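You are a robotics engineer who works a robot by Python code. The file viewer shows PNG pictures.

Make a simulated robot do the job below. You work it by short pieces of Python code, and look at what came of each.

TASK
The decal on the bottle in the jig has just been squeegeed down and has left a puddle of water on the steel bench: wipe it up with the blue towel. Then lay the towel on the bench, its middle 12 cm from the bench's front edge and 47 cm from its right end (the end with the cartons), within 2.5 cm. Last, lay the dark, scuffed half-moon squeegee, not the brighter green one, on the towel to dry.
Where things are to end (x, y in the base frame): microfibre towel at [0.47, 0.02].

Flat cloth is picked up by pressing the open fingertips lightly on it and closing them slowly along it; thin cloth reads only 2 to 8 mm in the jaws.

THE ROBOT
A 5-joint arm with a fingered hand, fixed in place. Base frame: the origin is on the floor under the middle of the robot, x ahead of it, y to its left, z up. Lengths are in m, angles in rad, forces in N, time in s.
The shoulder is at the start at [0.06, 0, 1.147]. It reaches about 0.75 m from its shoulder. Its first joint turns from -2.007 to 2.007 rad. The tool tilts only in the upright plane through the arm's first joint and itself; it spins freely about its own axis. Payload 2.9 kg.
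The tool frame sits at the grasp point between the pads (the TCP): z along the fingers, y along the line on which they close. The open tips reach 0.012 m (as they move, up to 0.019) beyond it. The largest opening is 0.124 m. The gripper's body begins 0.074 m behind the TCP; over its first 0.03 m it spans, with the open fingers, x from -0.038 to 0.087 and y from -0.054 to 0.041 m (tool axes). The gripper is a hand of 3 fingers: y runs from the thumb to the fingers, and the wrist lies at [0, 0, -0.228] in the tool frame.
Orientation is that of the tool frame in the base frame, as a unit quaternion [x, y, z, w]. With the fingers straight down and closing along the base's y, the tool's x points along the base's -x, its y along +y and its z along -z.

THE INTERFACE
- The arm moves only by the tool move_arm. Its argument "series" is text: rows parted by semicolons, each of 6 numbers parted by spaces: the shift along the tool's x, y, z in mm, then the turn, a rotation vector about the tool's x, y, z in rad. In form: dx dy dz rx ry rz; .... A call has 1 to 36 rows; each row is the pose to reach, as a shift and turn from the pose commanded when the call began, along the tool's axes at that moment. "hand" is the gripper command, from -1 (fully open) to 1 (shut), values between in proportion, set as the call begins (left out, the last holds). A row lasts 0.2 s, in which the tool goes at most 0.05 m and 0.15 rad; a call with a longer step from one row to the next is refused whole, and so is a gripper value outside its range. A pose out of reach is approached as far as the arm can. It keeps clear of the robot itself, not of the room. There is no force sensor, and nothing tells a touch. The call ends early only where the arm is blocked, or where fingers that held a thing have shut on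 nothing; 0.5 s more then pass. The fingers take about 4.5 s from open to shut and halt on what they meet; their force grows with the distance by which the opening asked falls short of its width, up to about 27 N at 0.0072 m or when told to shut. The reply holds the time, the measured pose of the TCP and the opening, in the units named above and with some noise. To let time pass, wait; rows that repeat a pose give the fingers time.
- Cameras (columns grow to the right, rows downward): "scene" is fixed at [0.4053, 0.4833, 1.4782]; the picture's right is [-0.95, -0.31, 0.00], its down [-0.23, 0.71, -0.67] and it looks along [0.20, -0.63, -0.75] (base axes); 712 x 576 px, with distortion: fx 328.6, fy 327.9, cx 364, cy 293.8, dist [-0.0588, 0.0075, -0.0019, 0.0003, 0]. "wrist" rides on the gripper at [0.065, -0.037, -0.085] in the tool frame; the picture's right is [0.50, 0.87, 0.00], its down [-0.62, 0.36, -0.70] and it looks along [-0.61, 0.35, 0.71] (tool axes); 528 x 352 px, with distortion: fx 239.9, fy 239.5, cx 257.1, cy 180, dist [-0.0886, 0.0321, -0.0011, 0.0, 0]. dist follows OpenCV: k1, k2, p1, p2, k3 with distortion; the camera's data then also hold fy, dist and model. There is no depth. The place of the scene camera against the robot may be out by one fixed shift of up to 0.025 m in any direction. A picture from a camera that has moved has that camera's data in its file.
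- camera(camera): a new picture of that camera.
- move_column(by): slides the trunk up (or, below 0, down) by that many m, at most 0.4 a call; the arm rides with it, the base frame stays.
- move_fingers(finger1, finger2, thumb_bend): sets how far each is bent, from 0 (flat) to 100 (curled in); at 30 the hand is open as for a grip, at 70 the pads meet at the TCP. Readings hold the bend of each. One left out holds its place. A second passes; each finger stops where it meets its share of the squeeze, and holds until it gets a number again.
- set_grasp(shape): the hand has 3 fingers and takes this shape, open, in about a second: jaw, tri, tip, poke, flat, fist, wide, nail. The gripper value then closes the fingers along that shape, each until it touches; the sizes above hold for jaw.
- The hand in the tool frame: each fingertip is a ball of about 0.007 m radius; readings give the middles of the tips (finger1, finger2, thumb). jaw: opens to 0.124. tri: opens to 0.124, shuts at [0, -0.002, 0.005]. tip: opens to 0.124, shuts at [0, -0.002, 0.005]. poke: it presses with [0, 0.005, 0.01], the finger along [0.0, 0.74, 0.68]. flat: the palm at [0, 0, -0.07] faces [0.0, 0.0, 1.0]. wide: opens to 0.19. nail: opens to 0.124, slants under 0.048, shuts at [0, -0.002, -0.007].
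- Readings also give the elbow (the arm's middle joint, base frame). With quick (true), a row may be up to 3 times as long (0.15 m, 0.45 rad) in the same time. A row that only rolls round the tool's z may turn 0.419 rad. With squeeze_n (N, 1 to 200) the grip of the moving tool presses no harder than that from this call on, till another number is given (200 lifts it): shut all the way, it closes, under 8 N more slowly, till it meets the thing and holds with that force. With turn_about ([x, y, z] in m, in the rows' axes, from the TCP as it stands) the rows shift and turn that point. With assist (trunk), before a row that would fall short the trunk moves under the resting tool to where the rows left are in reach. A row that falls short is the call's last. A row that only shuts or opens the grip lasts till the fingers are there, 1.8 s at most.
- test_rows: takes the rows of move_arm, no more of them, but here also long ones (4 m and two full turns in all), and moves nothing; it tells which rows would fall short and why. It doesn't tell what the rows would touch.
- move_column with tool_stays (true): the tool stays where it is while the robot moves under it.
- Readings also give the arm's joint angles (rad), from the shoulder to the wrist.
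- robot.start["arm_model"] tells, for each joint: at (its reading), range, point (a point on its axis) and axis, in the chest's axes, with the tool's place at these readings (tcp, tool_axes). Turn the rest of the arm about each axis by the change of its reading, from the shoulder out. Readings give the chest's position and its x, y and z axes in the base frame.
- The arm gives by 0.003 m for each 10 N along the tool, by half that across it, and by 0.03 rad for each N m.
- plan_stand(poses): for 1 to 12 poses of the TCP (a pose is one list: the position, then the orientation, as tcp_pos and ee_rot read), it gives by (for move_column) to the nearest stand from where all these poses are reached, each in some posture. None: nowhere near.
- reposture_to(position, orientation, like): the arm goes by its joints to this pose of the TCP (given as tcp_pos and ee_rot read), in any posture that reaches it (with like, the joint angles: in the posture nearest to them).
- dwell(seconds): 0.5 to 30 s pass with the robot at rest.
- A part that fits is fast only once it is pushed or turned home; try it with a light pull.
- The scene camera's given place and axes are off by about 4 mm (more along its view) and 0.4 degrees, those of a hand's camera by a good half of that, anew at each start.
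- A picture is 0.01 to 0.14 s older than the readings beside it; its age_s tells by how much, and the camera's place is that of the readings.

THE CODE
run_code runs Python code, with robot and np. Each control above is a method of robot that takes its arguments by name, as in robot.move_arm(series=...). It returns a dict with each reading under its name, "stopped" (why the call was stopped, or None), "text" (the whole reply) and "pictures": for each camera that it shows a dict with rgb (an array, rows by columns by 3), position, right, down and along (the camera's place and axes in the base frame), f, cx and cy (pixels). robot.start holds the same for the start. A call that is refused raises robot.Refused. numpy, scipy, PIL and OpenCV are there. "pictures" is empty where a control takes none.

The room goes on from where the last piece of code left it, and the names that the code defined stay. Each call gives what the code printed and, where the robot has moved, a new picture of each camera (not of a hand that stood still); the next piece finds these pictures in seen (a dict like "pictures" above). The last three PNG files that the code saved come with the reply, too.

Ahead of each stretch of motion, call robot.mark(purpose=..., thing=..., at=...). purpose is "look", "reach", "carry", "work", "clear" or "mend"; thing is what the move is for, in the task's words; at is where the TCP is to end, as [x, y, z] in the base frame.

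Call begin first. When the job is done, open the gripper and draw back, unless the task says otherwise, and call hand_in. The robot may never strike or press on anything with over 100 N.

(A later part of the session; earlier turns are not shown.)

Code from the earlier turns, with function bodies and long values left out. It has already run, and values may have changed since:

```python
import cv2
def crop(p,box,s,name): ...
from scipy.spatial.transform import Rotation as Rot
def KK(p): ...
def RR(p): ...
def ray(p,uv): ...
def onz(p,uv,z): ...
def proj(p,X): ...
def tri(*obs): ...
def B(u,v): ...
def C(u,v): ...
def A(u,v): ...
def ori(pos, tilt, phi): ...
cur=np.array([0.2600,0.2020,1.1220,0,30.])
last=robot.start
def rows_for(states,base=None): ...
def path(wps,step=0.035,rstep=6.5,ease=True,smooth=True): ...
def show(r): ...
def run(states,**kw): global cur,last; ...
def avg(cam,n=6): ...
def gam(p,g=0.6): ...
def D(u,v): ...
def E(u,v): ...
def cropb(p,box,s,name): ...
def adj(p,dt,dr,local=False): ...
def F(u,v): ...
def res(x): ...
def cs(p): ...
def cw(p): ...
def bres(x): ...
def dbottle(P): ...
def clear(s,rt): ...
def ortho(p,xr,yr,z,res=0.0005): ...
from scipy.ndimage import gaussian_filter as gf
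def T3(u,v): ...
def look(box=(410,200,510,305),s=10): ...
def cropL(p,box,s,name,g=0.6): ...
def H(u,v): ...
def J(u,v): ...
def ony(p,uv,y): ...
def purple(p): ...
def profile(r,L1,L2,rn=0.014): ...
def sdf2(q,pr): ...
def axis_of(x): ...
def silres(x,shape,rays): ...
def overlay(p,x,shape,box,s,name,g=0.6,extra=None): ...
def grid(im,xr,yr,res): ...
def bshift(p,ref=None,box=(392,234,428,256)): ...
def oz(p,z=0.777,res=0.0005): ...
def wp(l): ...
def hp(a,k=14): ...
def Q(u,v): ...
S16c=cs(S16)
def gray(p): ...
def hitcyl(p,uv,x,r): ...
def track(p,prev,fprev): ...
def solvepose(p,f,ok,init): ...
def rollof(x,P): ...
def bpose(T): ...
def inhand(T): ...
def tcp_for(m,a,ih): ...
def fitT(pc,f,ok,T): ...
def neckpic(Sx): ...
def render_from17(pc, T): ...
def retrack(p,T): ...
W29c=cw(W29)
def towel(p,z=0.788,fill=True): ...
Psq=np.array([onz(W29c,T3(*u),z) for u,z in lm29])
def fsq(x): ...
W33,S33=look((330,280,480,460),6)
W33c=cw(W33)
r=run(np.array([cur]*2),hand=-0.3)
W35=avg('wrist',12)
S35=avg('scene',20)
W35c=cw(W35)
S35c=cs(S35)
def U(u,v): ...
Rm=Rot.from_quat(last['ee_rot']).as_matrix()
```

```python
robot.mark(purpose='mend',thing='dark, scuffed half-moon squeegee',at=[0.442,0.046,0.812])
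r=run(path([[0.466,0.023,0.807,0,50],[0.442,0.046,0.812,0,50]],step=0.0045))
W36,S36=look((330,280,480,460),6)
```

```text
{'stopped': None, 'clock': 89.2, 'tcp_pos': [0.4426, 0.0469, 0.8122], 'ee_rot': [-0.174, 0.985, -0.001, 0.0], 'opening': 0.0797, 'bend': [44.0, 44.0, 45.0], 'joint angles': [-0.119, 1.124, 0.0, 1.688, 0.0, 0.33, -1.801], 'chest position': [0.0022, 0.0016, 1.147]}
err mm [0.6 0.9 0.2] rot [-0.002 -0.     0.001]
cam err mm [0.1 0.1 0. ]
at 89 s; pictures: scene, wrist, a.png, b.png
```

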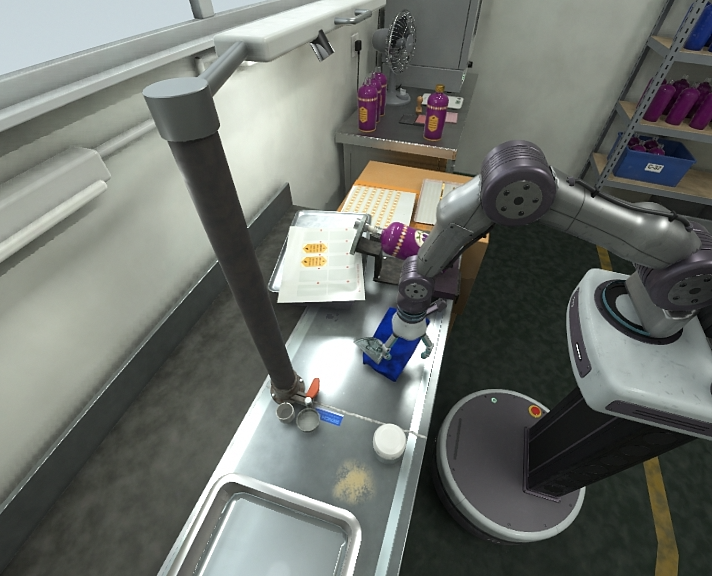

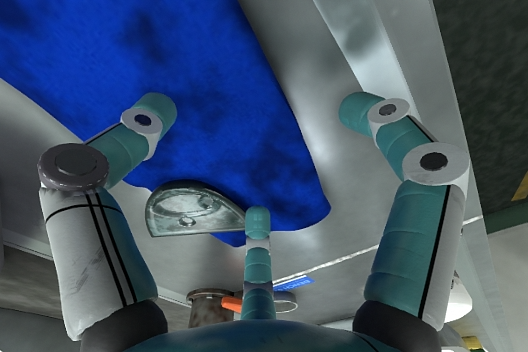

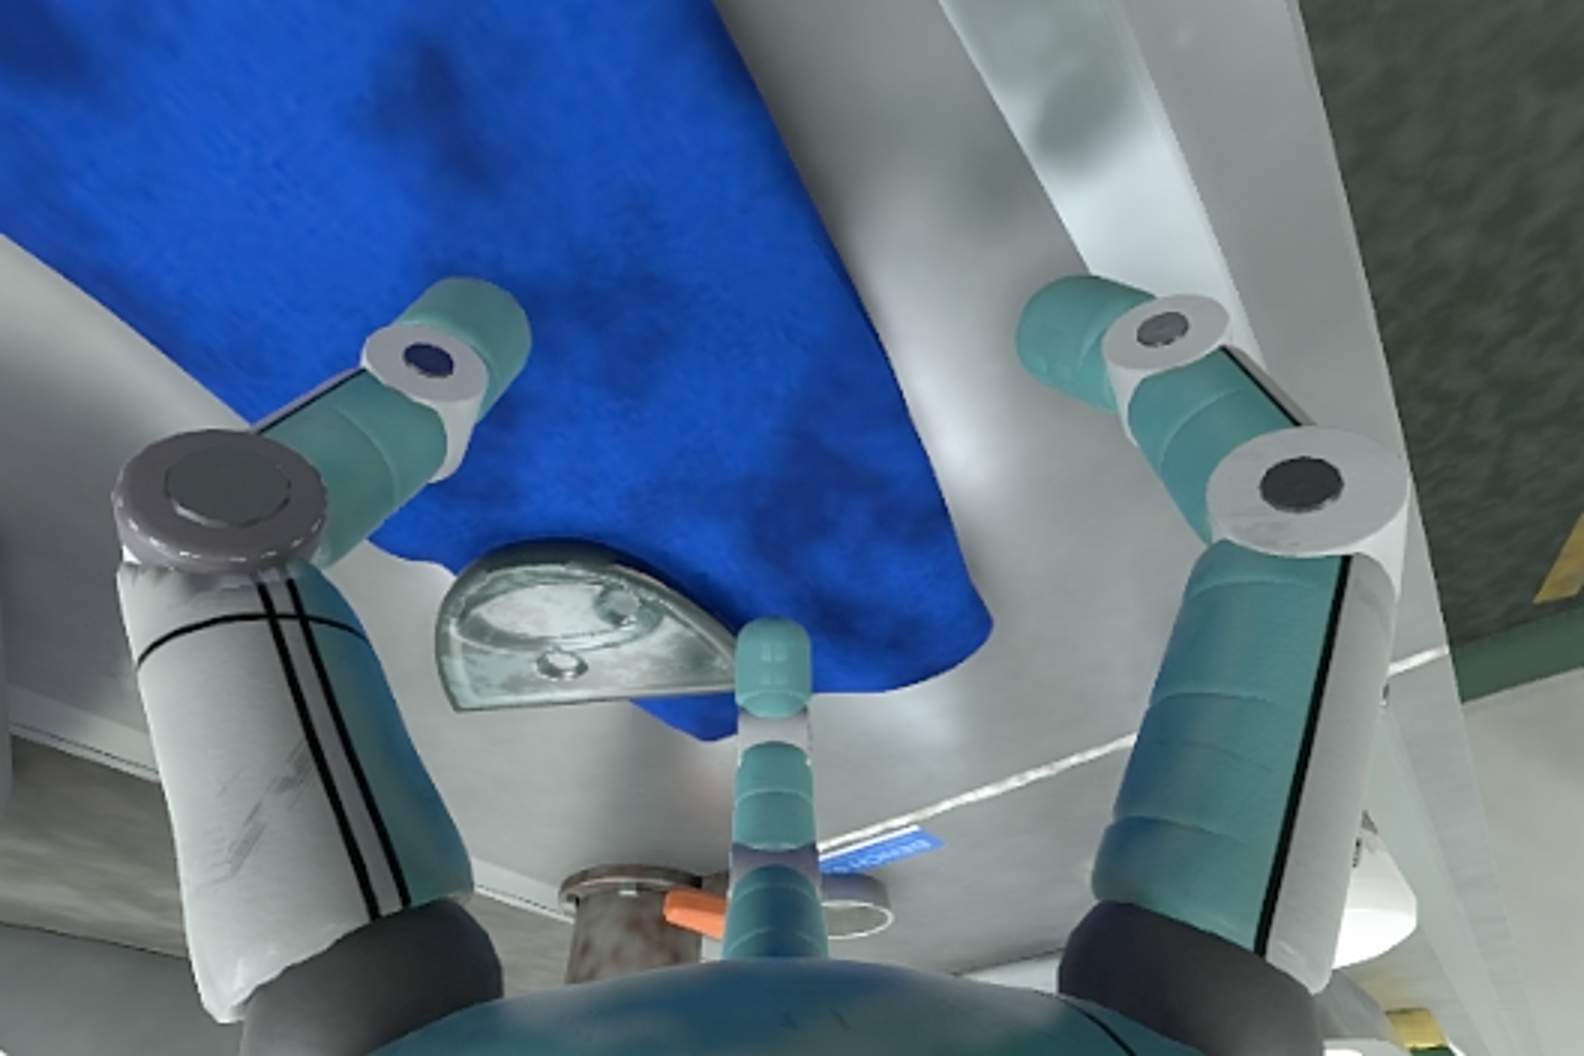

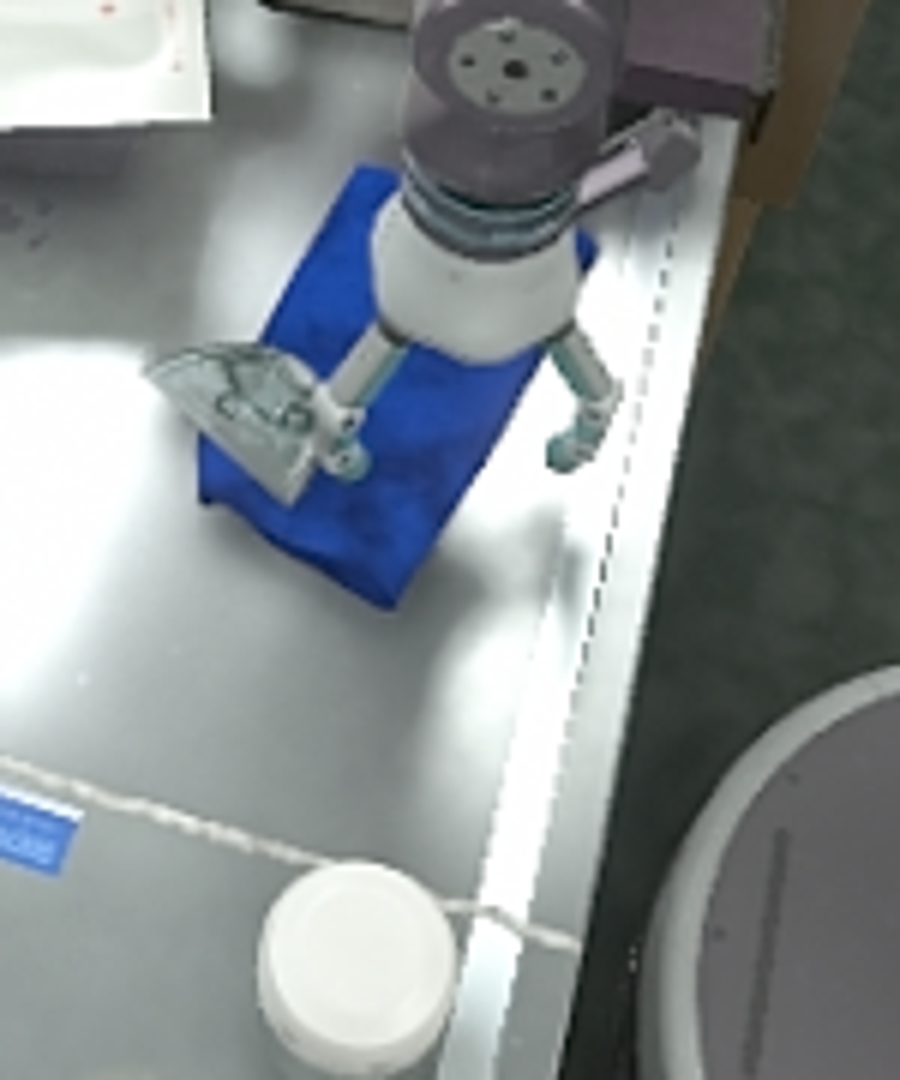

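```python
W36=avg('wrist',12);S36=avg('scene',20);W36c=cw(W36);S36c=cs(S36)
cropL(W36,(135,165,275,255),10,'a.png',0.7);cropL(S36,(345,325,400,375),20,'b.png',0.8)
print('corner',tri((W36c,T3(456,711)),(S36c,U(141,373))),'dimple',tri((W36c,T3(561,664)),(S36c,U(231,408))),'dimple2',tri((W36c,T3(621,606)),(S36c,U(297,418))))
# outline of the squeegee in its own frame, from the picture over the timer
ol=np.array([onz(W29c,T3(*u),0.8415) for u in[(791,150),(730,205),(680,268),(635,340),(605,420),(598,480),(620,540),(680,595),(760,620),(860,622),(940,608),(1014,590)]]);ol[:,2]=0.841
print(ol.round(4),Psq.round(4))
```

```text
corner (array([0.5628, 0.0596, 0.7967]), [0.0001, 0.0001]) dimple (array([0.5237, 0.0641, 0.7968]), [0.0002, 0.0002]) dimple2 (array([0.4977, 0.0599, 0.7956]), [0.0001, 0.0001])
[[0.3943 0.2258 0.841 ]
 [0.4036 0.2276 0.841 ]
 [0.4132 0.2311 0.841 ]
 [0.4242 0.2363 0.841 ]
 [0.436  0.2445 0.841 ]
 [0.4443 0.253  0.841 ]
 [0.4495 0.2653 0.841 ]
 [0.4488 0.2821 0.841 ]
 [0.4396 0.2957 0.841 ]
 [0.4233 0.3059 0.841 ]
 [0.4083 0.3097 0.841 ]
 [0.3945 0.3119 0.841 ]] [[0.3944 0.2261 0.8405]
 [0.4248 0.2542 0.844 ]
 [0.4097 0.2748 0.844 ]
 [0.4064 0.2351 0.8425]
 [0.3945 0.3119 0.8415]]
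at 89 s; pictures: a.png, b.png
```

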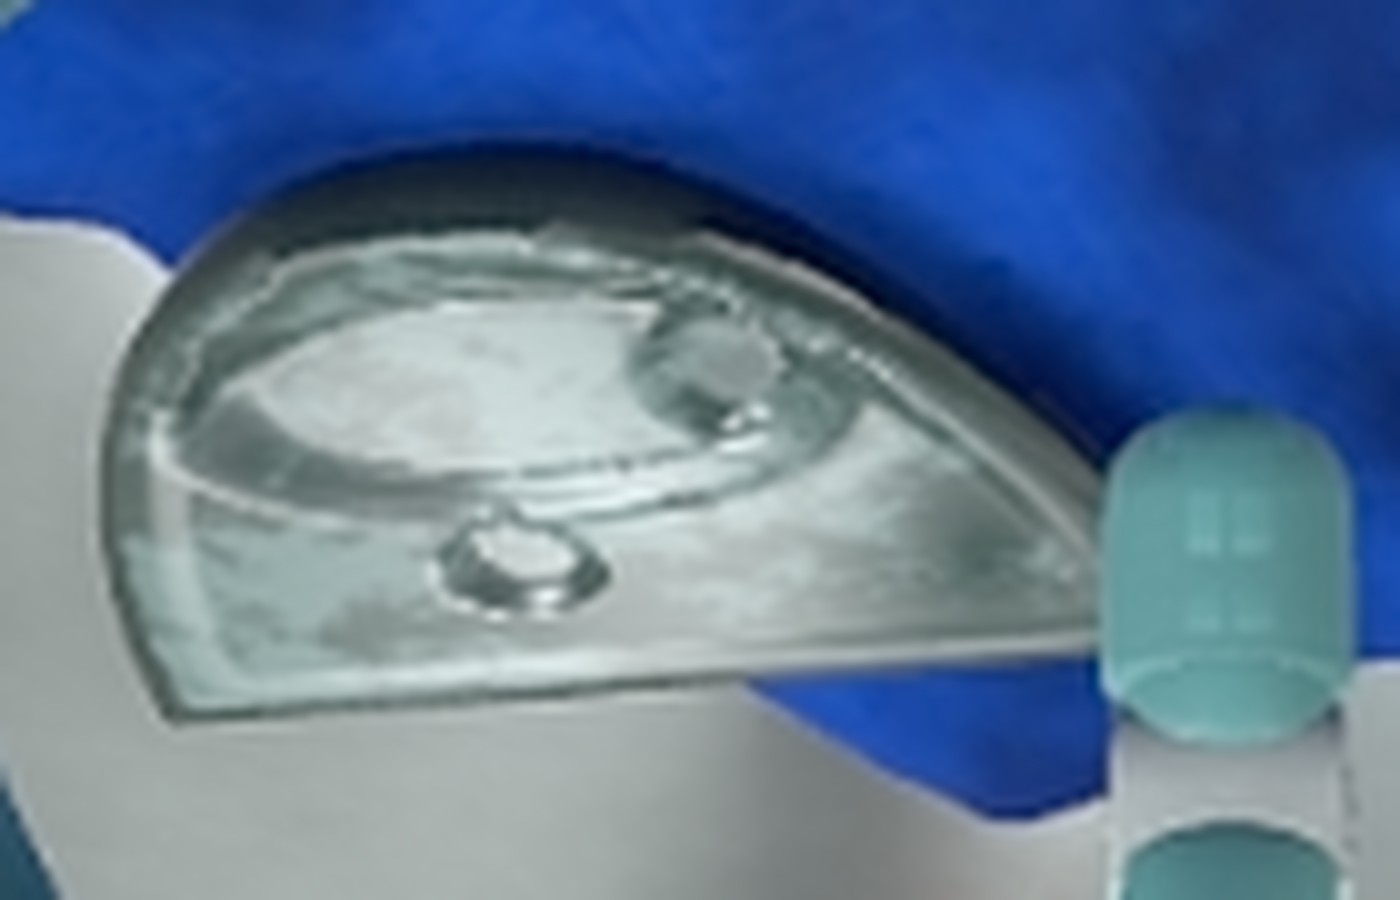

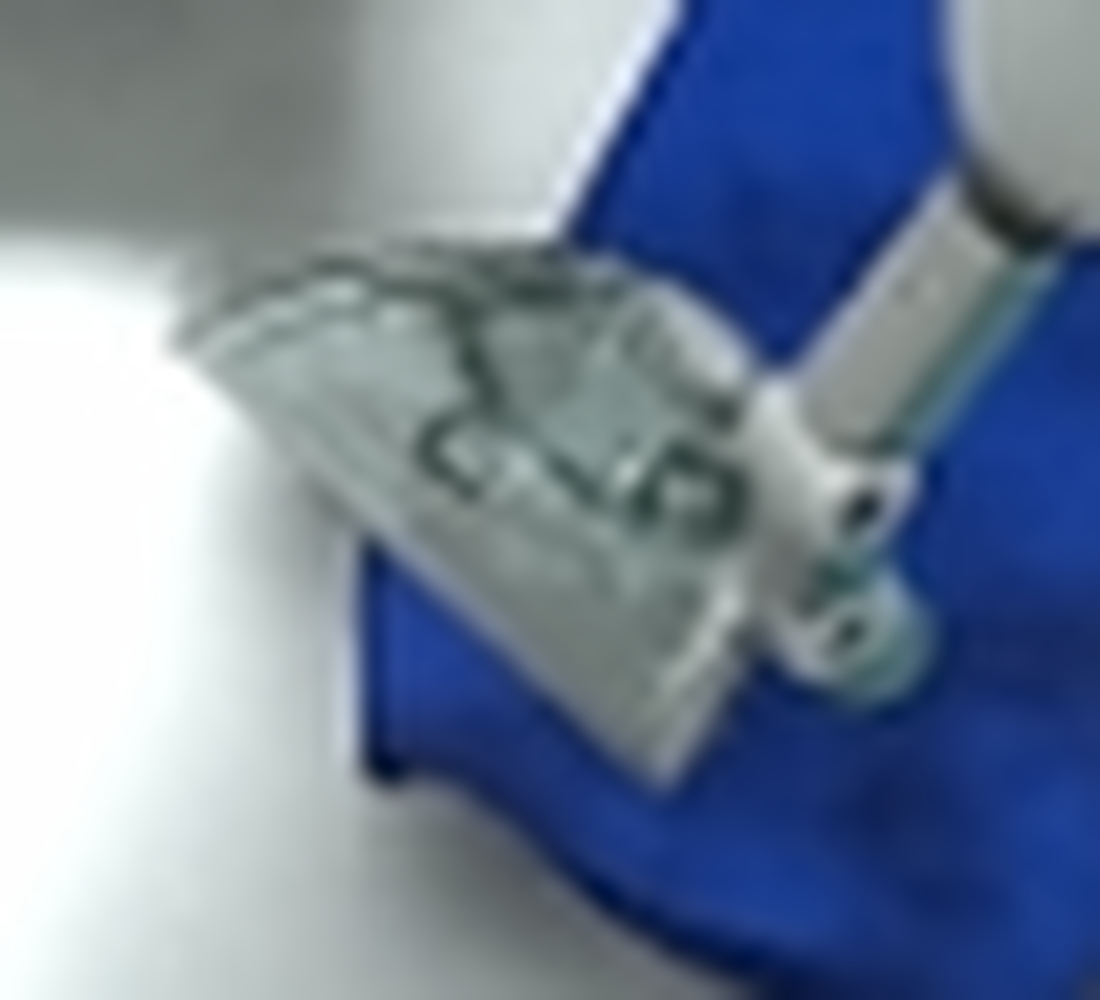

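```python
cA=np.array([0.5628,0.0596,0.7967]);cB=onz(S36c,(345+662/20-.5,325+795/20-.5),0.797);print(cB.round(4),np.linalg.norm(cA-cB))
e=(cB-cA)[:2];e/=np.linalg.norm(e);n=np.array([e[1],-e[0]]);ph=np.degrees(np.arctan2(n[1],n[0]));g=(cA+cB)[:2]/2-0.0275*n;print(ph,g)
robot.mark(purpose='mend',thing='dark, scuffed half-moon squeegee',at=[round(g[0],3),round(g[1],3),0.7985])
st=path([[0.46,0.047,0.819,0,54],[g[0]-0.005,g[1],0.818,0,ph-1],[g[0],g[1],0.810,0,ph]],step=0.012)
st=np.vstack([st,[[*g,0.803,0,ph],[*g,0.7985,0,ph]]])
r=run(st,hand=-0.14)
W37,S37=look((330,280,480,460),6)
```

```text
[0.4893 0.1007 0.797 ] 0.08422744253004504
60.77382605703242 [0.51262052 0.05616302]
{'stopped': None, 'clock': 91.5, 'tcp_pos': [0.5134, 0.0582, 0.8008], 'ee_rot': [-0.267, 0.964, -0.001, -0.003], 'opening': 0.0704, 'bend': [47.0, 47.0, 47.0], 'joint angles': [-0.122, 1.321, 0.0, 1.168, 0.0, 0.654, -1.986], 'chest position': [0.0025, 0.0017, 1.147]}
err mm [0.8 2.  2.3] rot [-0.004  0.005  0.003]
cam err mm [1.9 0.4 0.9]
at 92 s; pictures: scene, wrist, a.png, b.png
```

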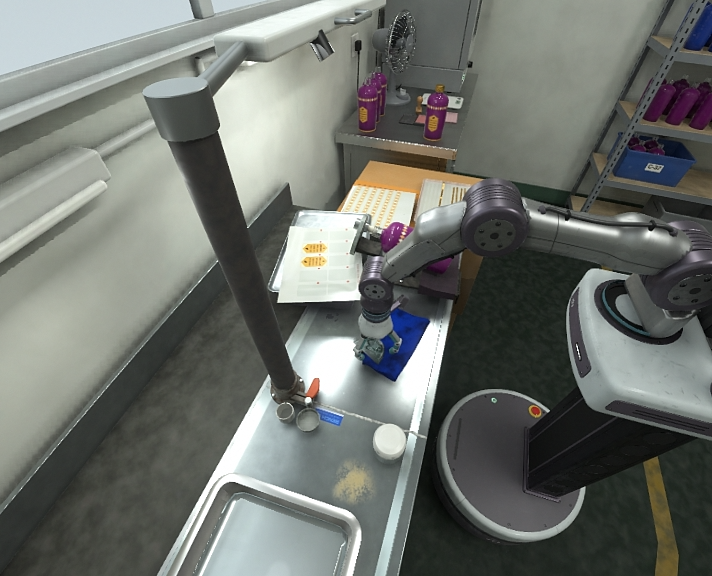

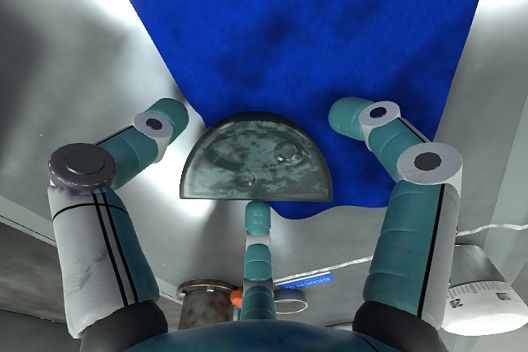

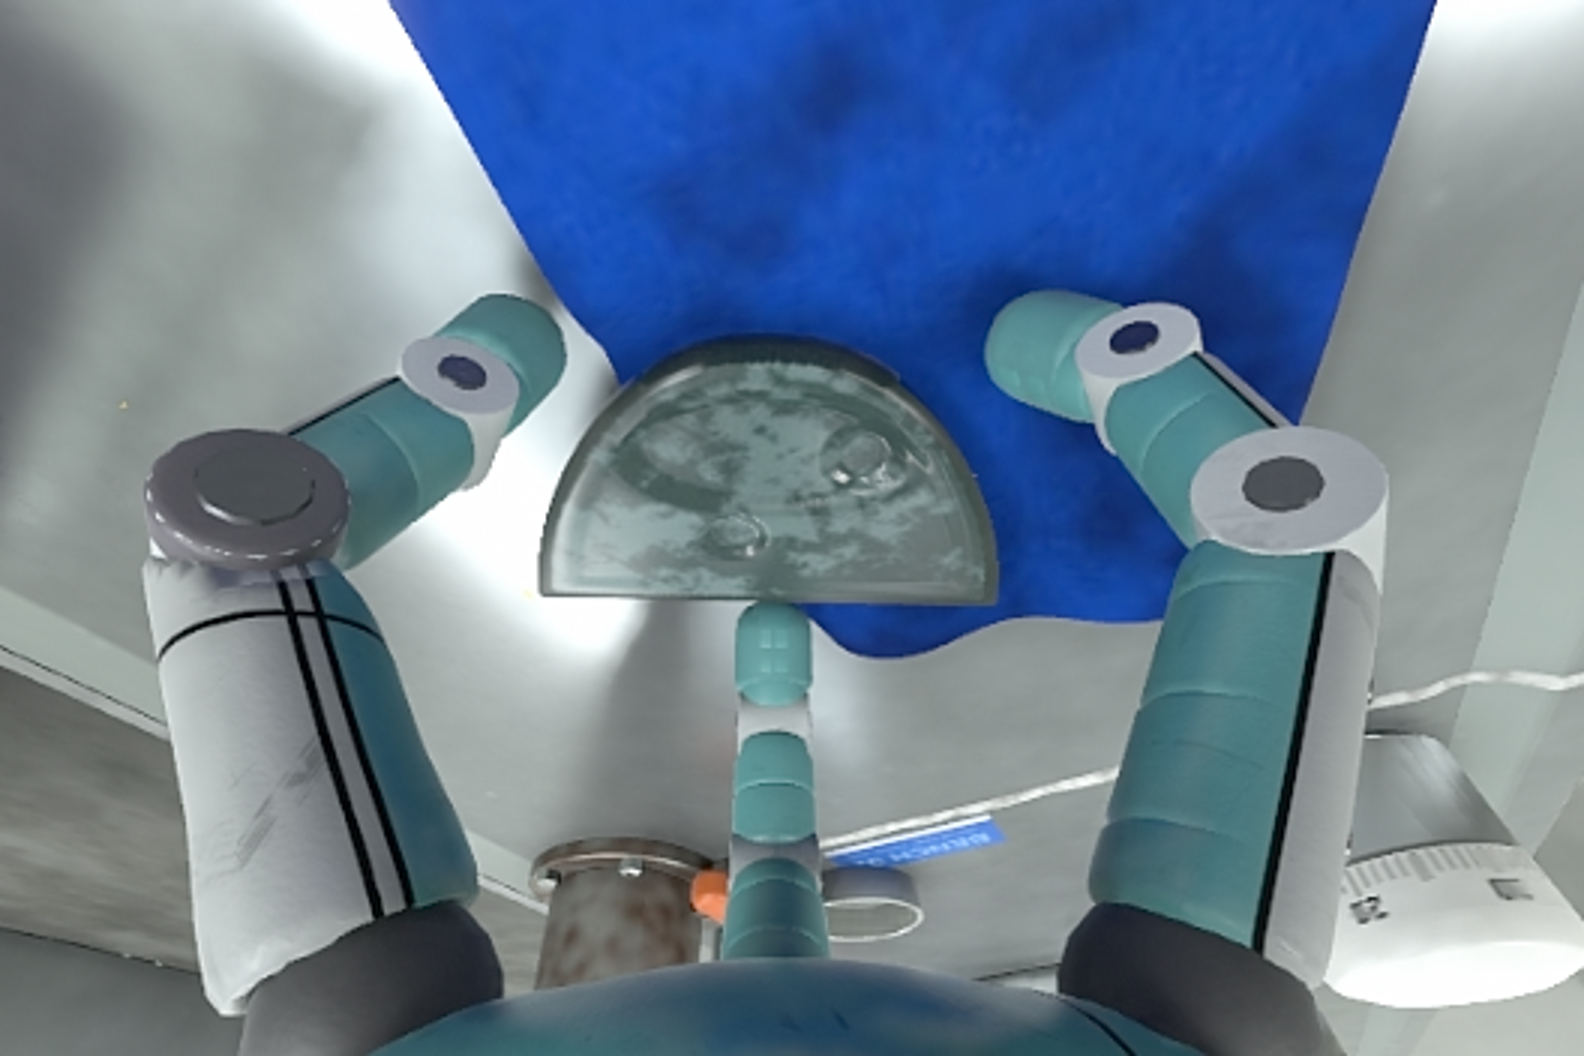

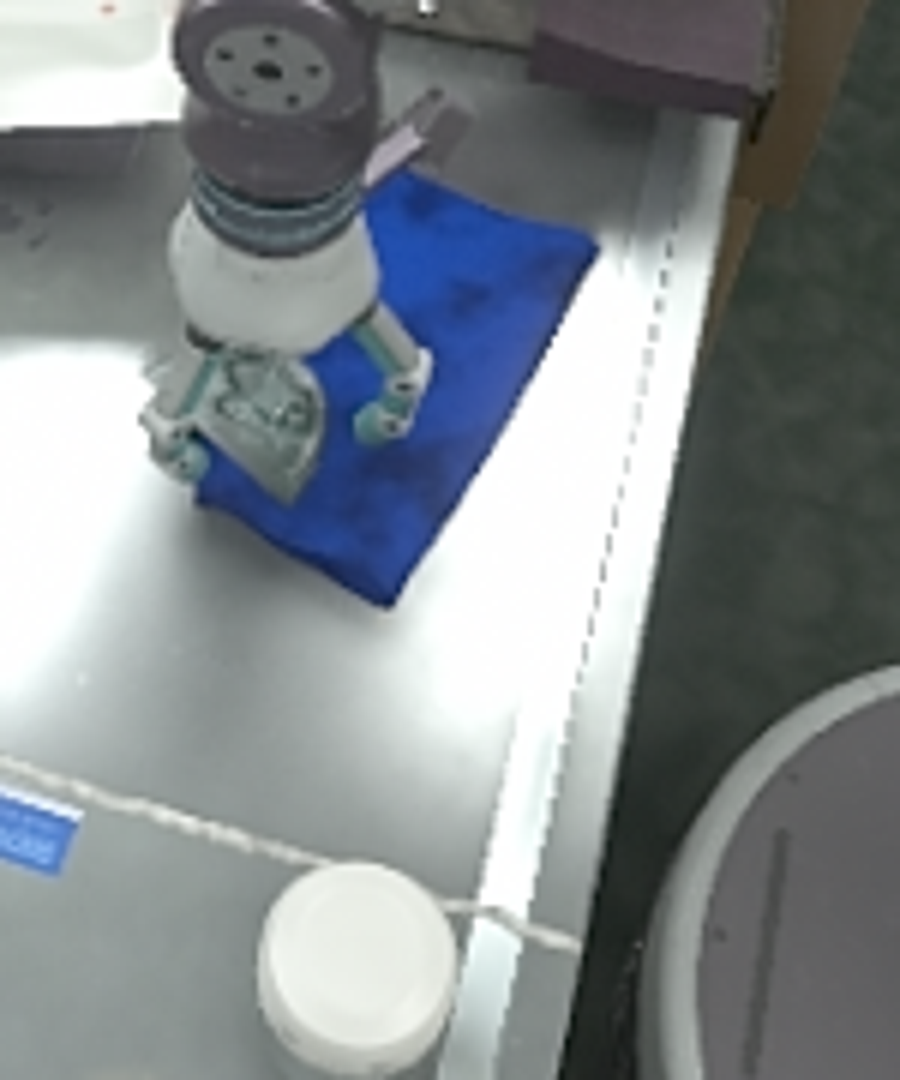

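```python
r=run(np.array([[*g,0.796,0,ph]]*6),hand=0.225,squeeze_n=6);print(r['fingertips'])
W38,S38=look((330,280,480,460),6)
```

```text
{'stopped': None, 'clock': 93.2, 'tcp_pos': [0.5127, 0.057, 0.7959], 'ee_rot': [-0.267, 0.964, -0.001, -0.002], 'opening': 0.0406, 'bend': [58.0, 60.0, 58.0], 'joint angles': [-0.124, 1.328, 0.0, 1.164, 0.0, 0.653, -1.984], 'chest position': [0.0024, 0.0016, 1.147]}
err mm [ 0.1  0.8 -0.1] rot [-0.003  0.003  0.003]
[[0.0214, 0.0128, 0.0046], [-0.0199, 0.0121, 0.0027], [0.0003, -0.0238, 0.0038]]
cam err mm [0.7 1.3 0.1]
at 93 s; pictures: scene, wrist, a.png, b.png
```

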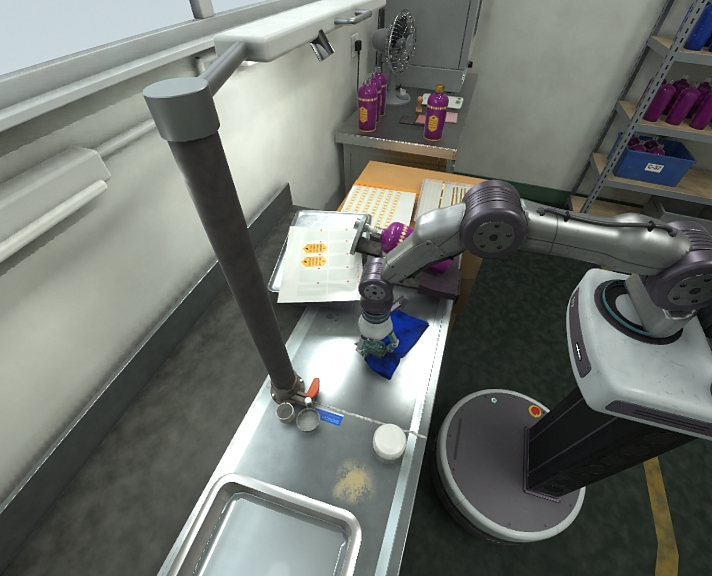

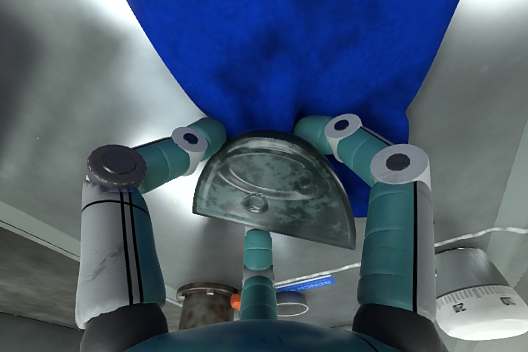

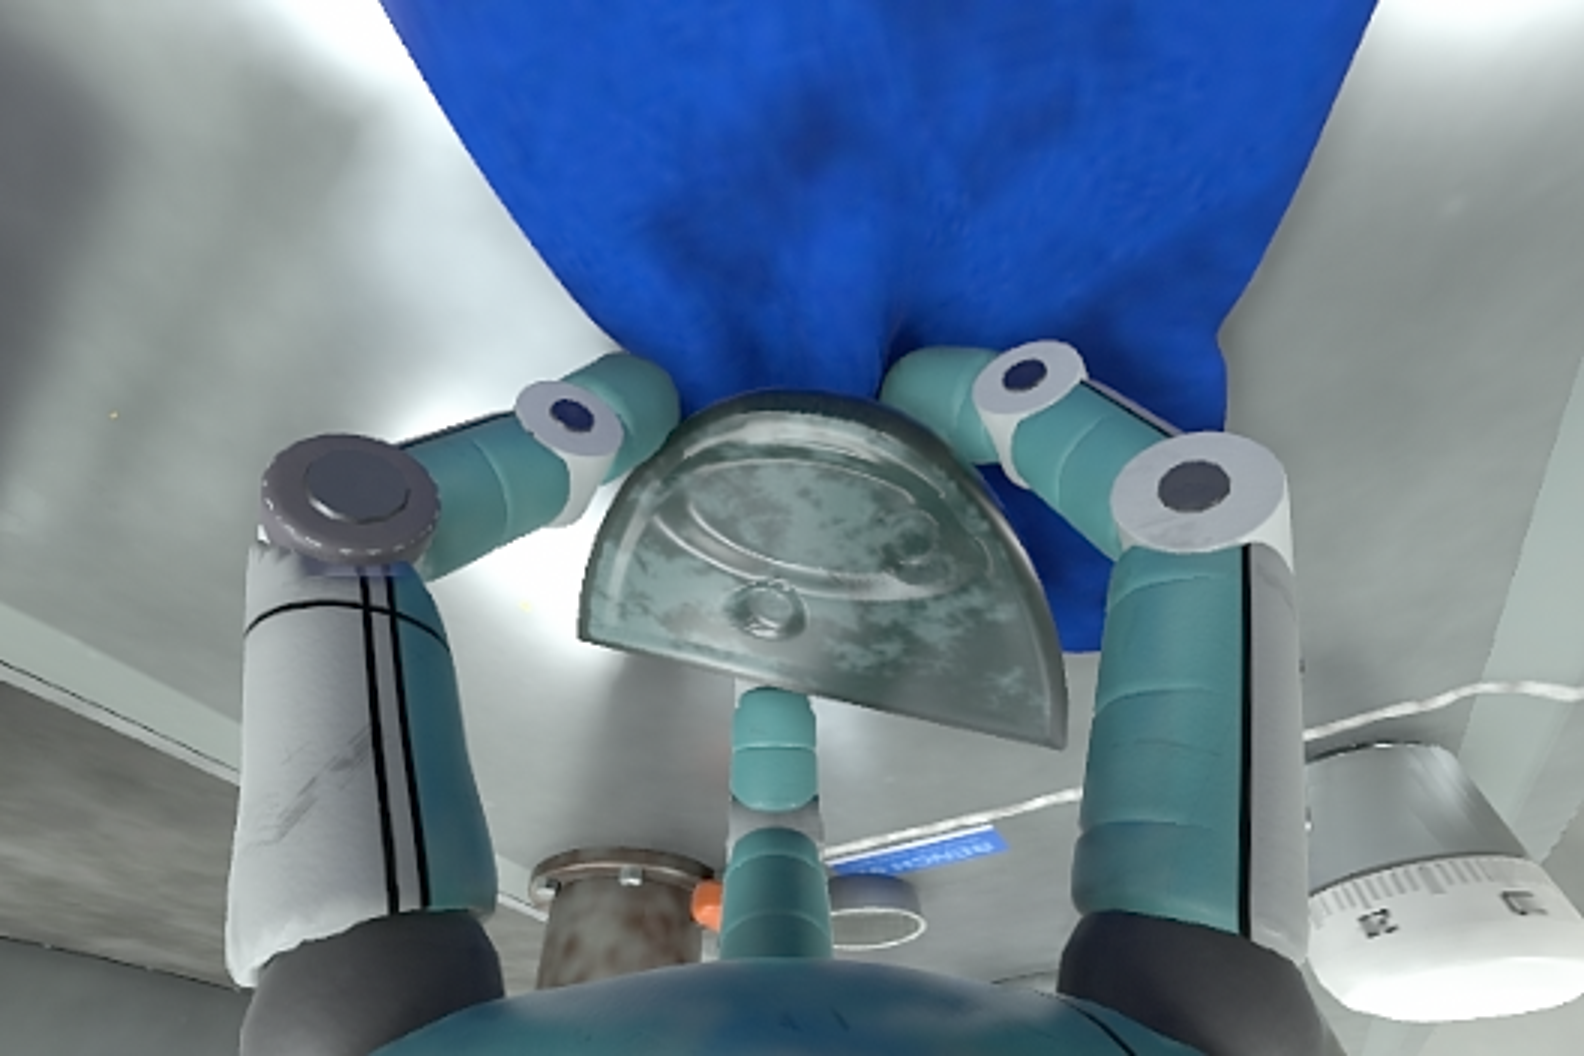

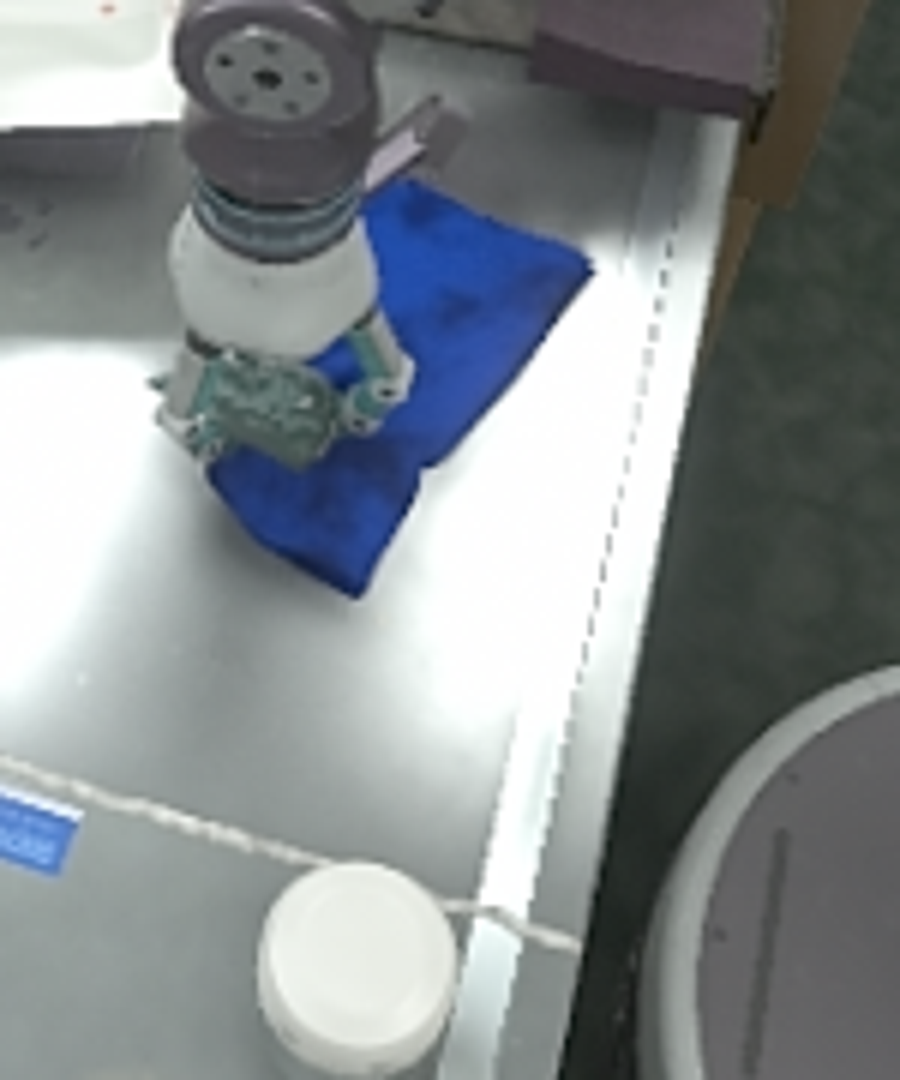

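```python
robot.mark(purpose='carry',thing='dark, scuffed half-moon squeegee',at=[0.472,0.016,0.80])
r=run(np.array([[*g,zz,0,ph] for zz in(0.799,0.804,0.810,0.814)]));print(r['fingertips'])
W39,S39=look((330,280,480,460),6)
```

```text
{'stopped': None, 'clock': 94.5, 'tcp_pos': [0.5118, 0.0585, 0.8142], 'ee_rot': [-0.267, 0.964, -0.001, -0.002], 'opening': 0.0377, 'bend': [57.0, 59.0, 58.0], 'joint angles': [-0.126, 1.274, 0.0, 1.208, 0.0, 0.661, -1.984], 'chest position': [0.0025, 0.0017, 1.147]}
err mm [-0.8  2.3  0.2] rot [-0.003  0.003  0.003]
[[0.0229, 0.0128, 0.0038], [-0.0212, 0.0119, 0.0043], [0.0002, -0.0238, 0.0052]]
cam err mm [ 0.3  1.3 -1. ]
at 94 s; pictures: scene, wrist, a.png, b.png
```

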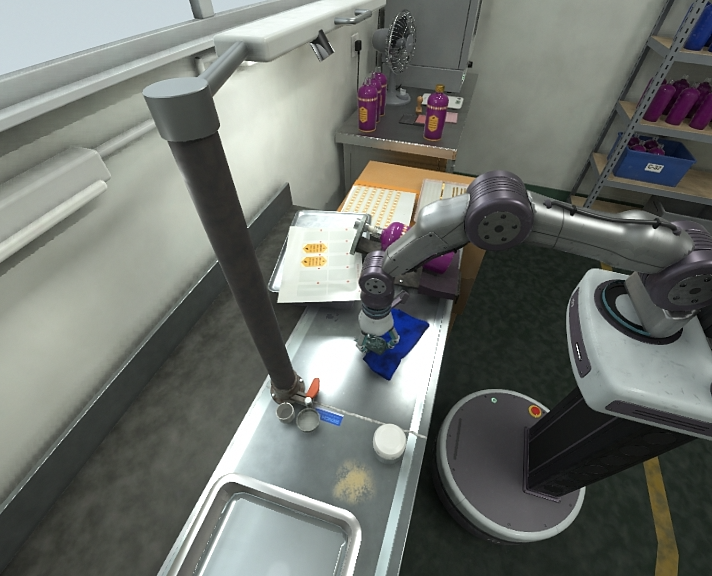

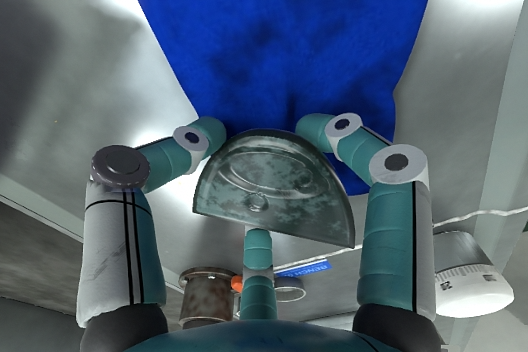

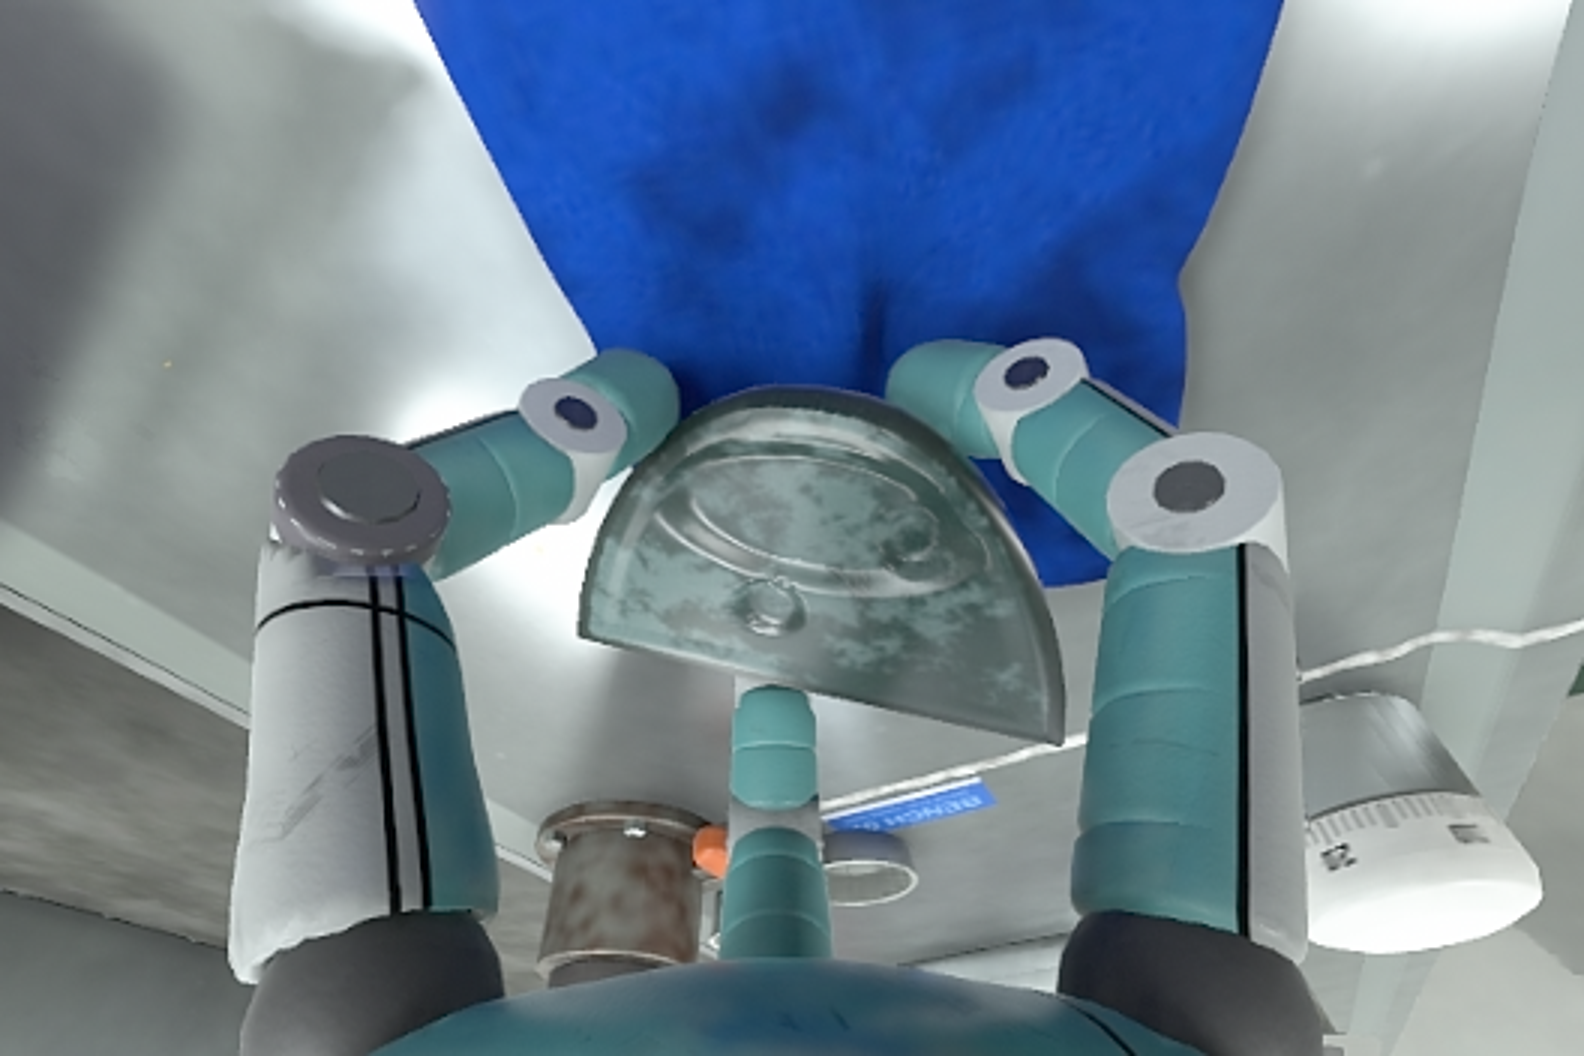

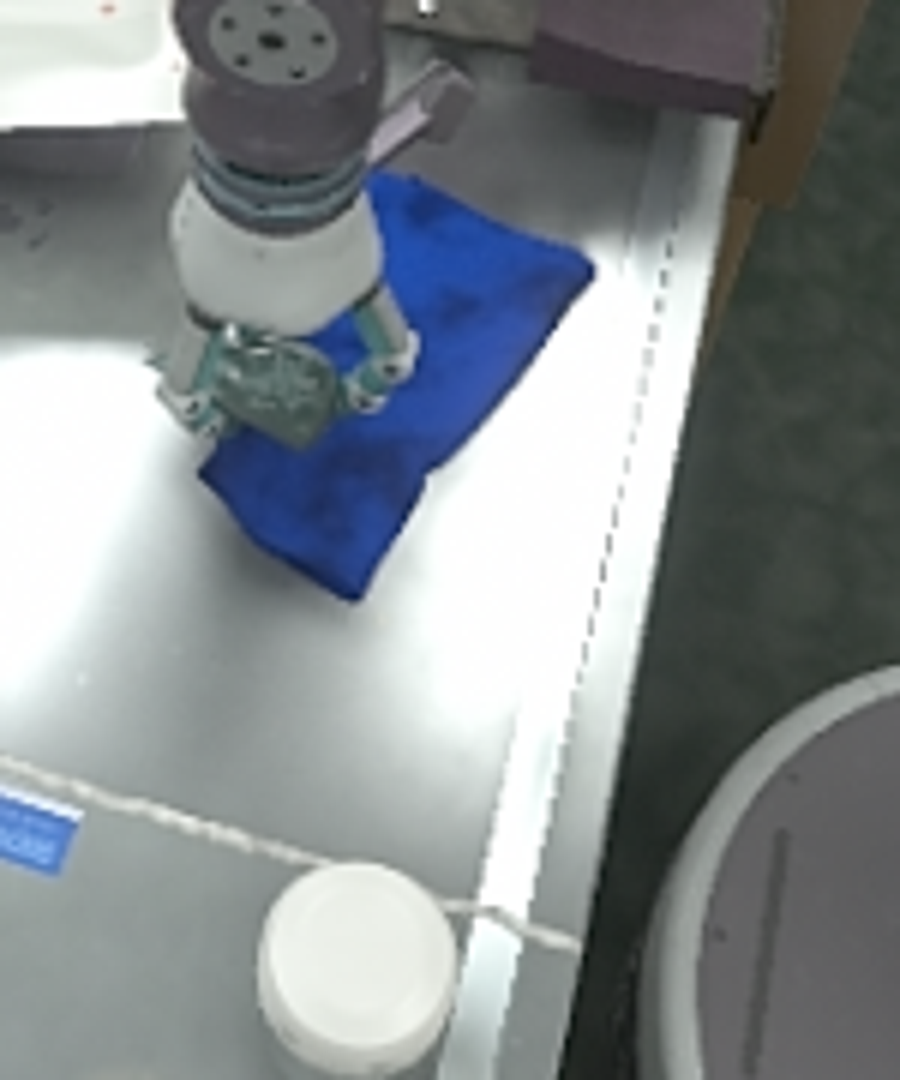

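```python
st=path([[0.505,0.049,0.824,0,ph],[0.468,0.011,0.822,0,ph],[0.462,0.004,0.811,0,ph]],step=0.011)
st=np.vstack([st,[[0.462,0.004,0.804,0,ph],[0.462,0.004,0.8005,0,ph]]])
r=run(st)
robot.mark(purpose='clear',thing='dark, scuffed half-moon squeegee',at=[0.462,0.004,0.80])
r=run(np.array([cur]*2),hand=-0.2);print(r['fingertips'])
W40,S40=look((330,280,480,460),6)
```

```text
{'stopped': None, 'clock': 97.1, 'tcp_pos': [0.4618, 0.0064, 0.8], 'ee_rot': [-0.267, 0.964, 0.0, -0.002], 'opening': 0.0483, 'bend': [55.0, 54.0, 54.0], 'joint angles': [-0.012, 1.19, 0.0, 1.562, 0.0, 0.393, -2.098], 'chest position': [0.0023, 0.0014, 1.147]}
err mm [-0.2  2.4 -0.5] rot [-0.001  0.004  0.003]
{'stopped': None, 'clock': 98.3, 'tcp_pos': [0.4619, 0.0065, 0.8002], 'ee_rot': [-0.267, 0.964, -0.001, -0.002], 'opening': 0.074, 'bend': [46.0, 46.0, 46.0], 'joint angles': [-0.012, 1.19, 0.0, 1.562, 0.0, 0.393, -2.098], 'chest position': [0.0023, 0.0014, 1.147]}
err mm [-0.1  2.5 -0.3] rot [-0.003  0.003  0.003]
[[0.0389, 0.0222, 0.005], [-0.0392, 0.0217, 0.0056], [0.0002, -0.0436, 0.0052]]
cam err mm [1.  0.6 0.1]
at 98 s; pictures: scene, wrist, a.png, b.png
```

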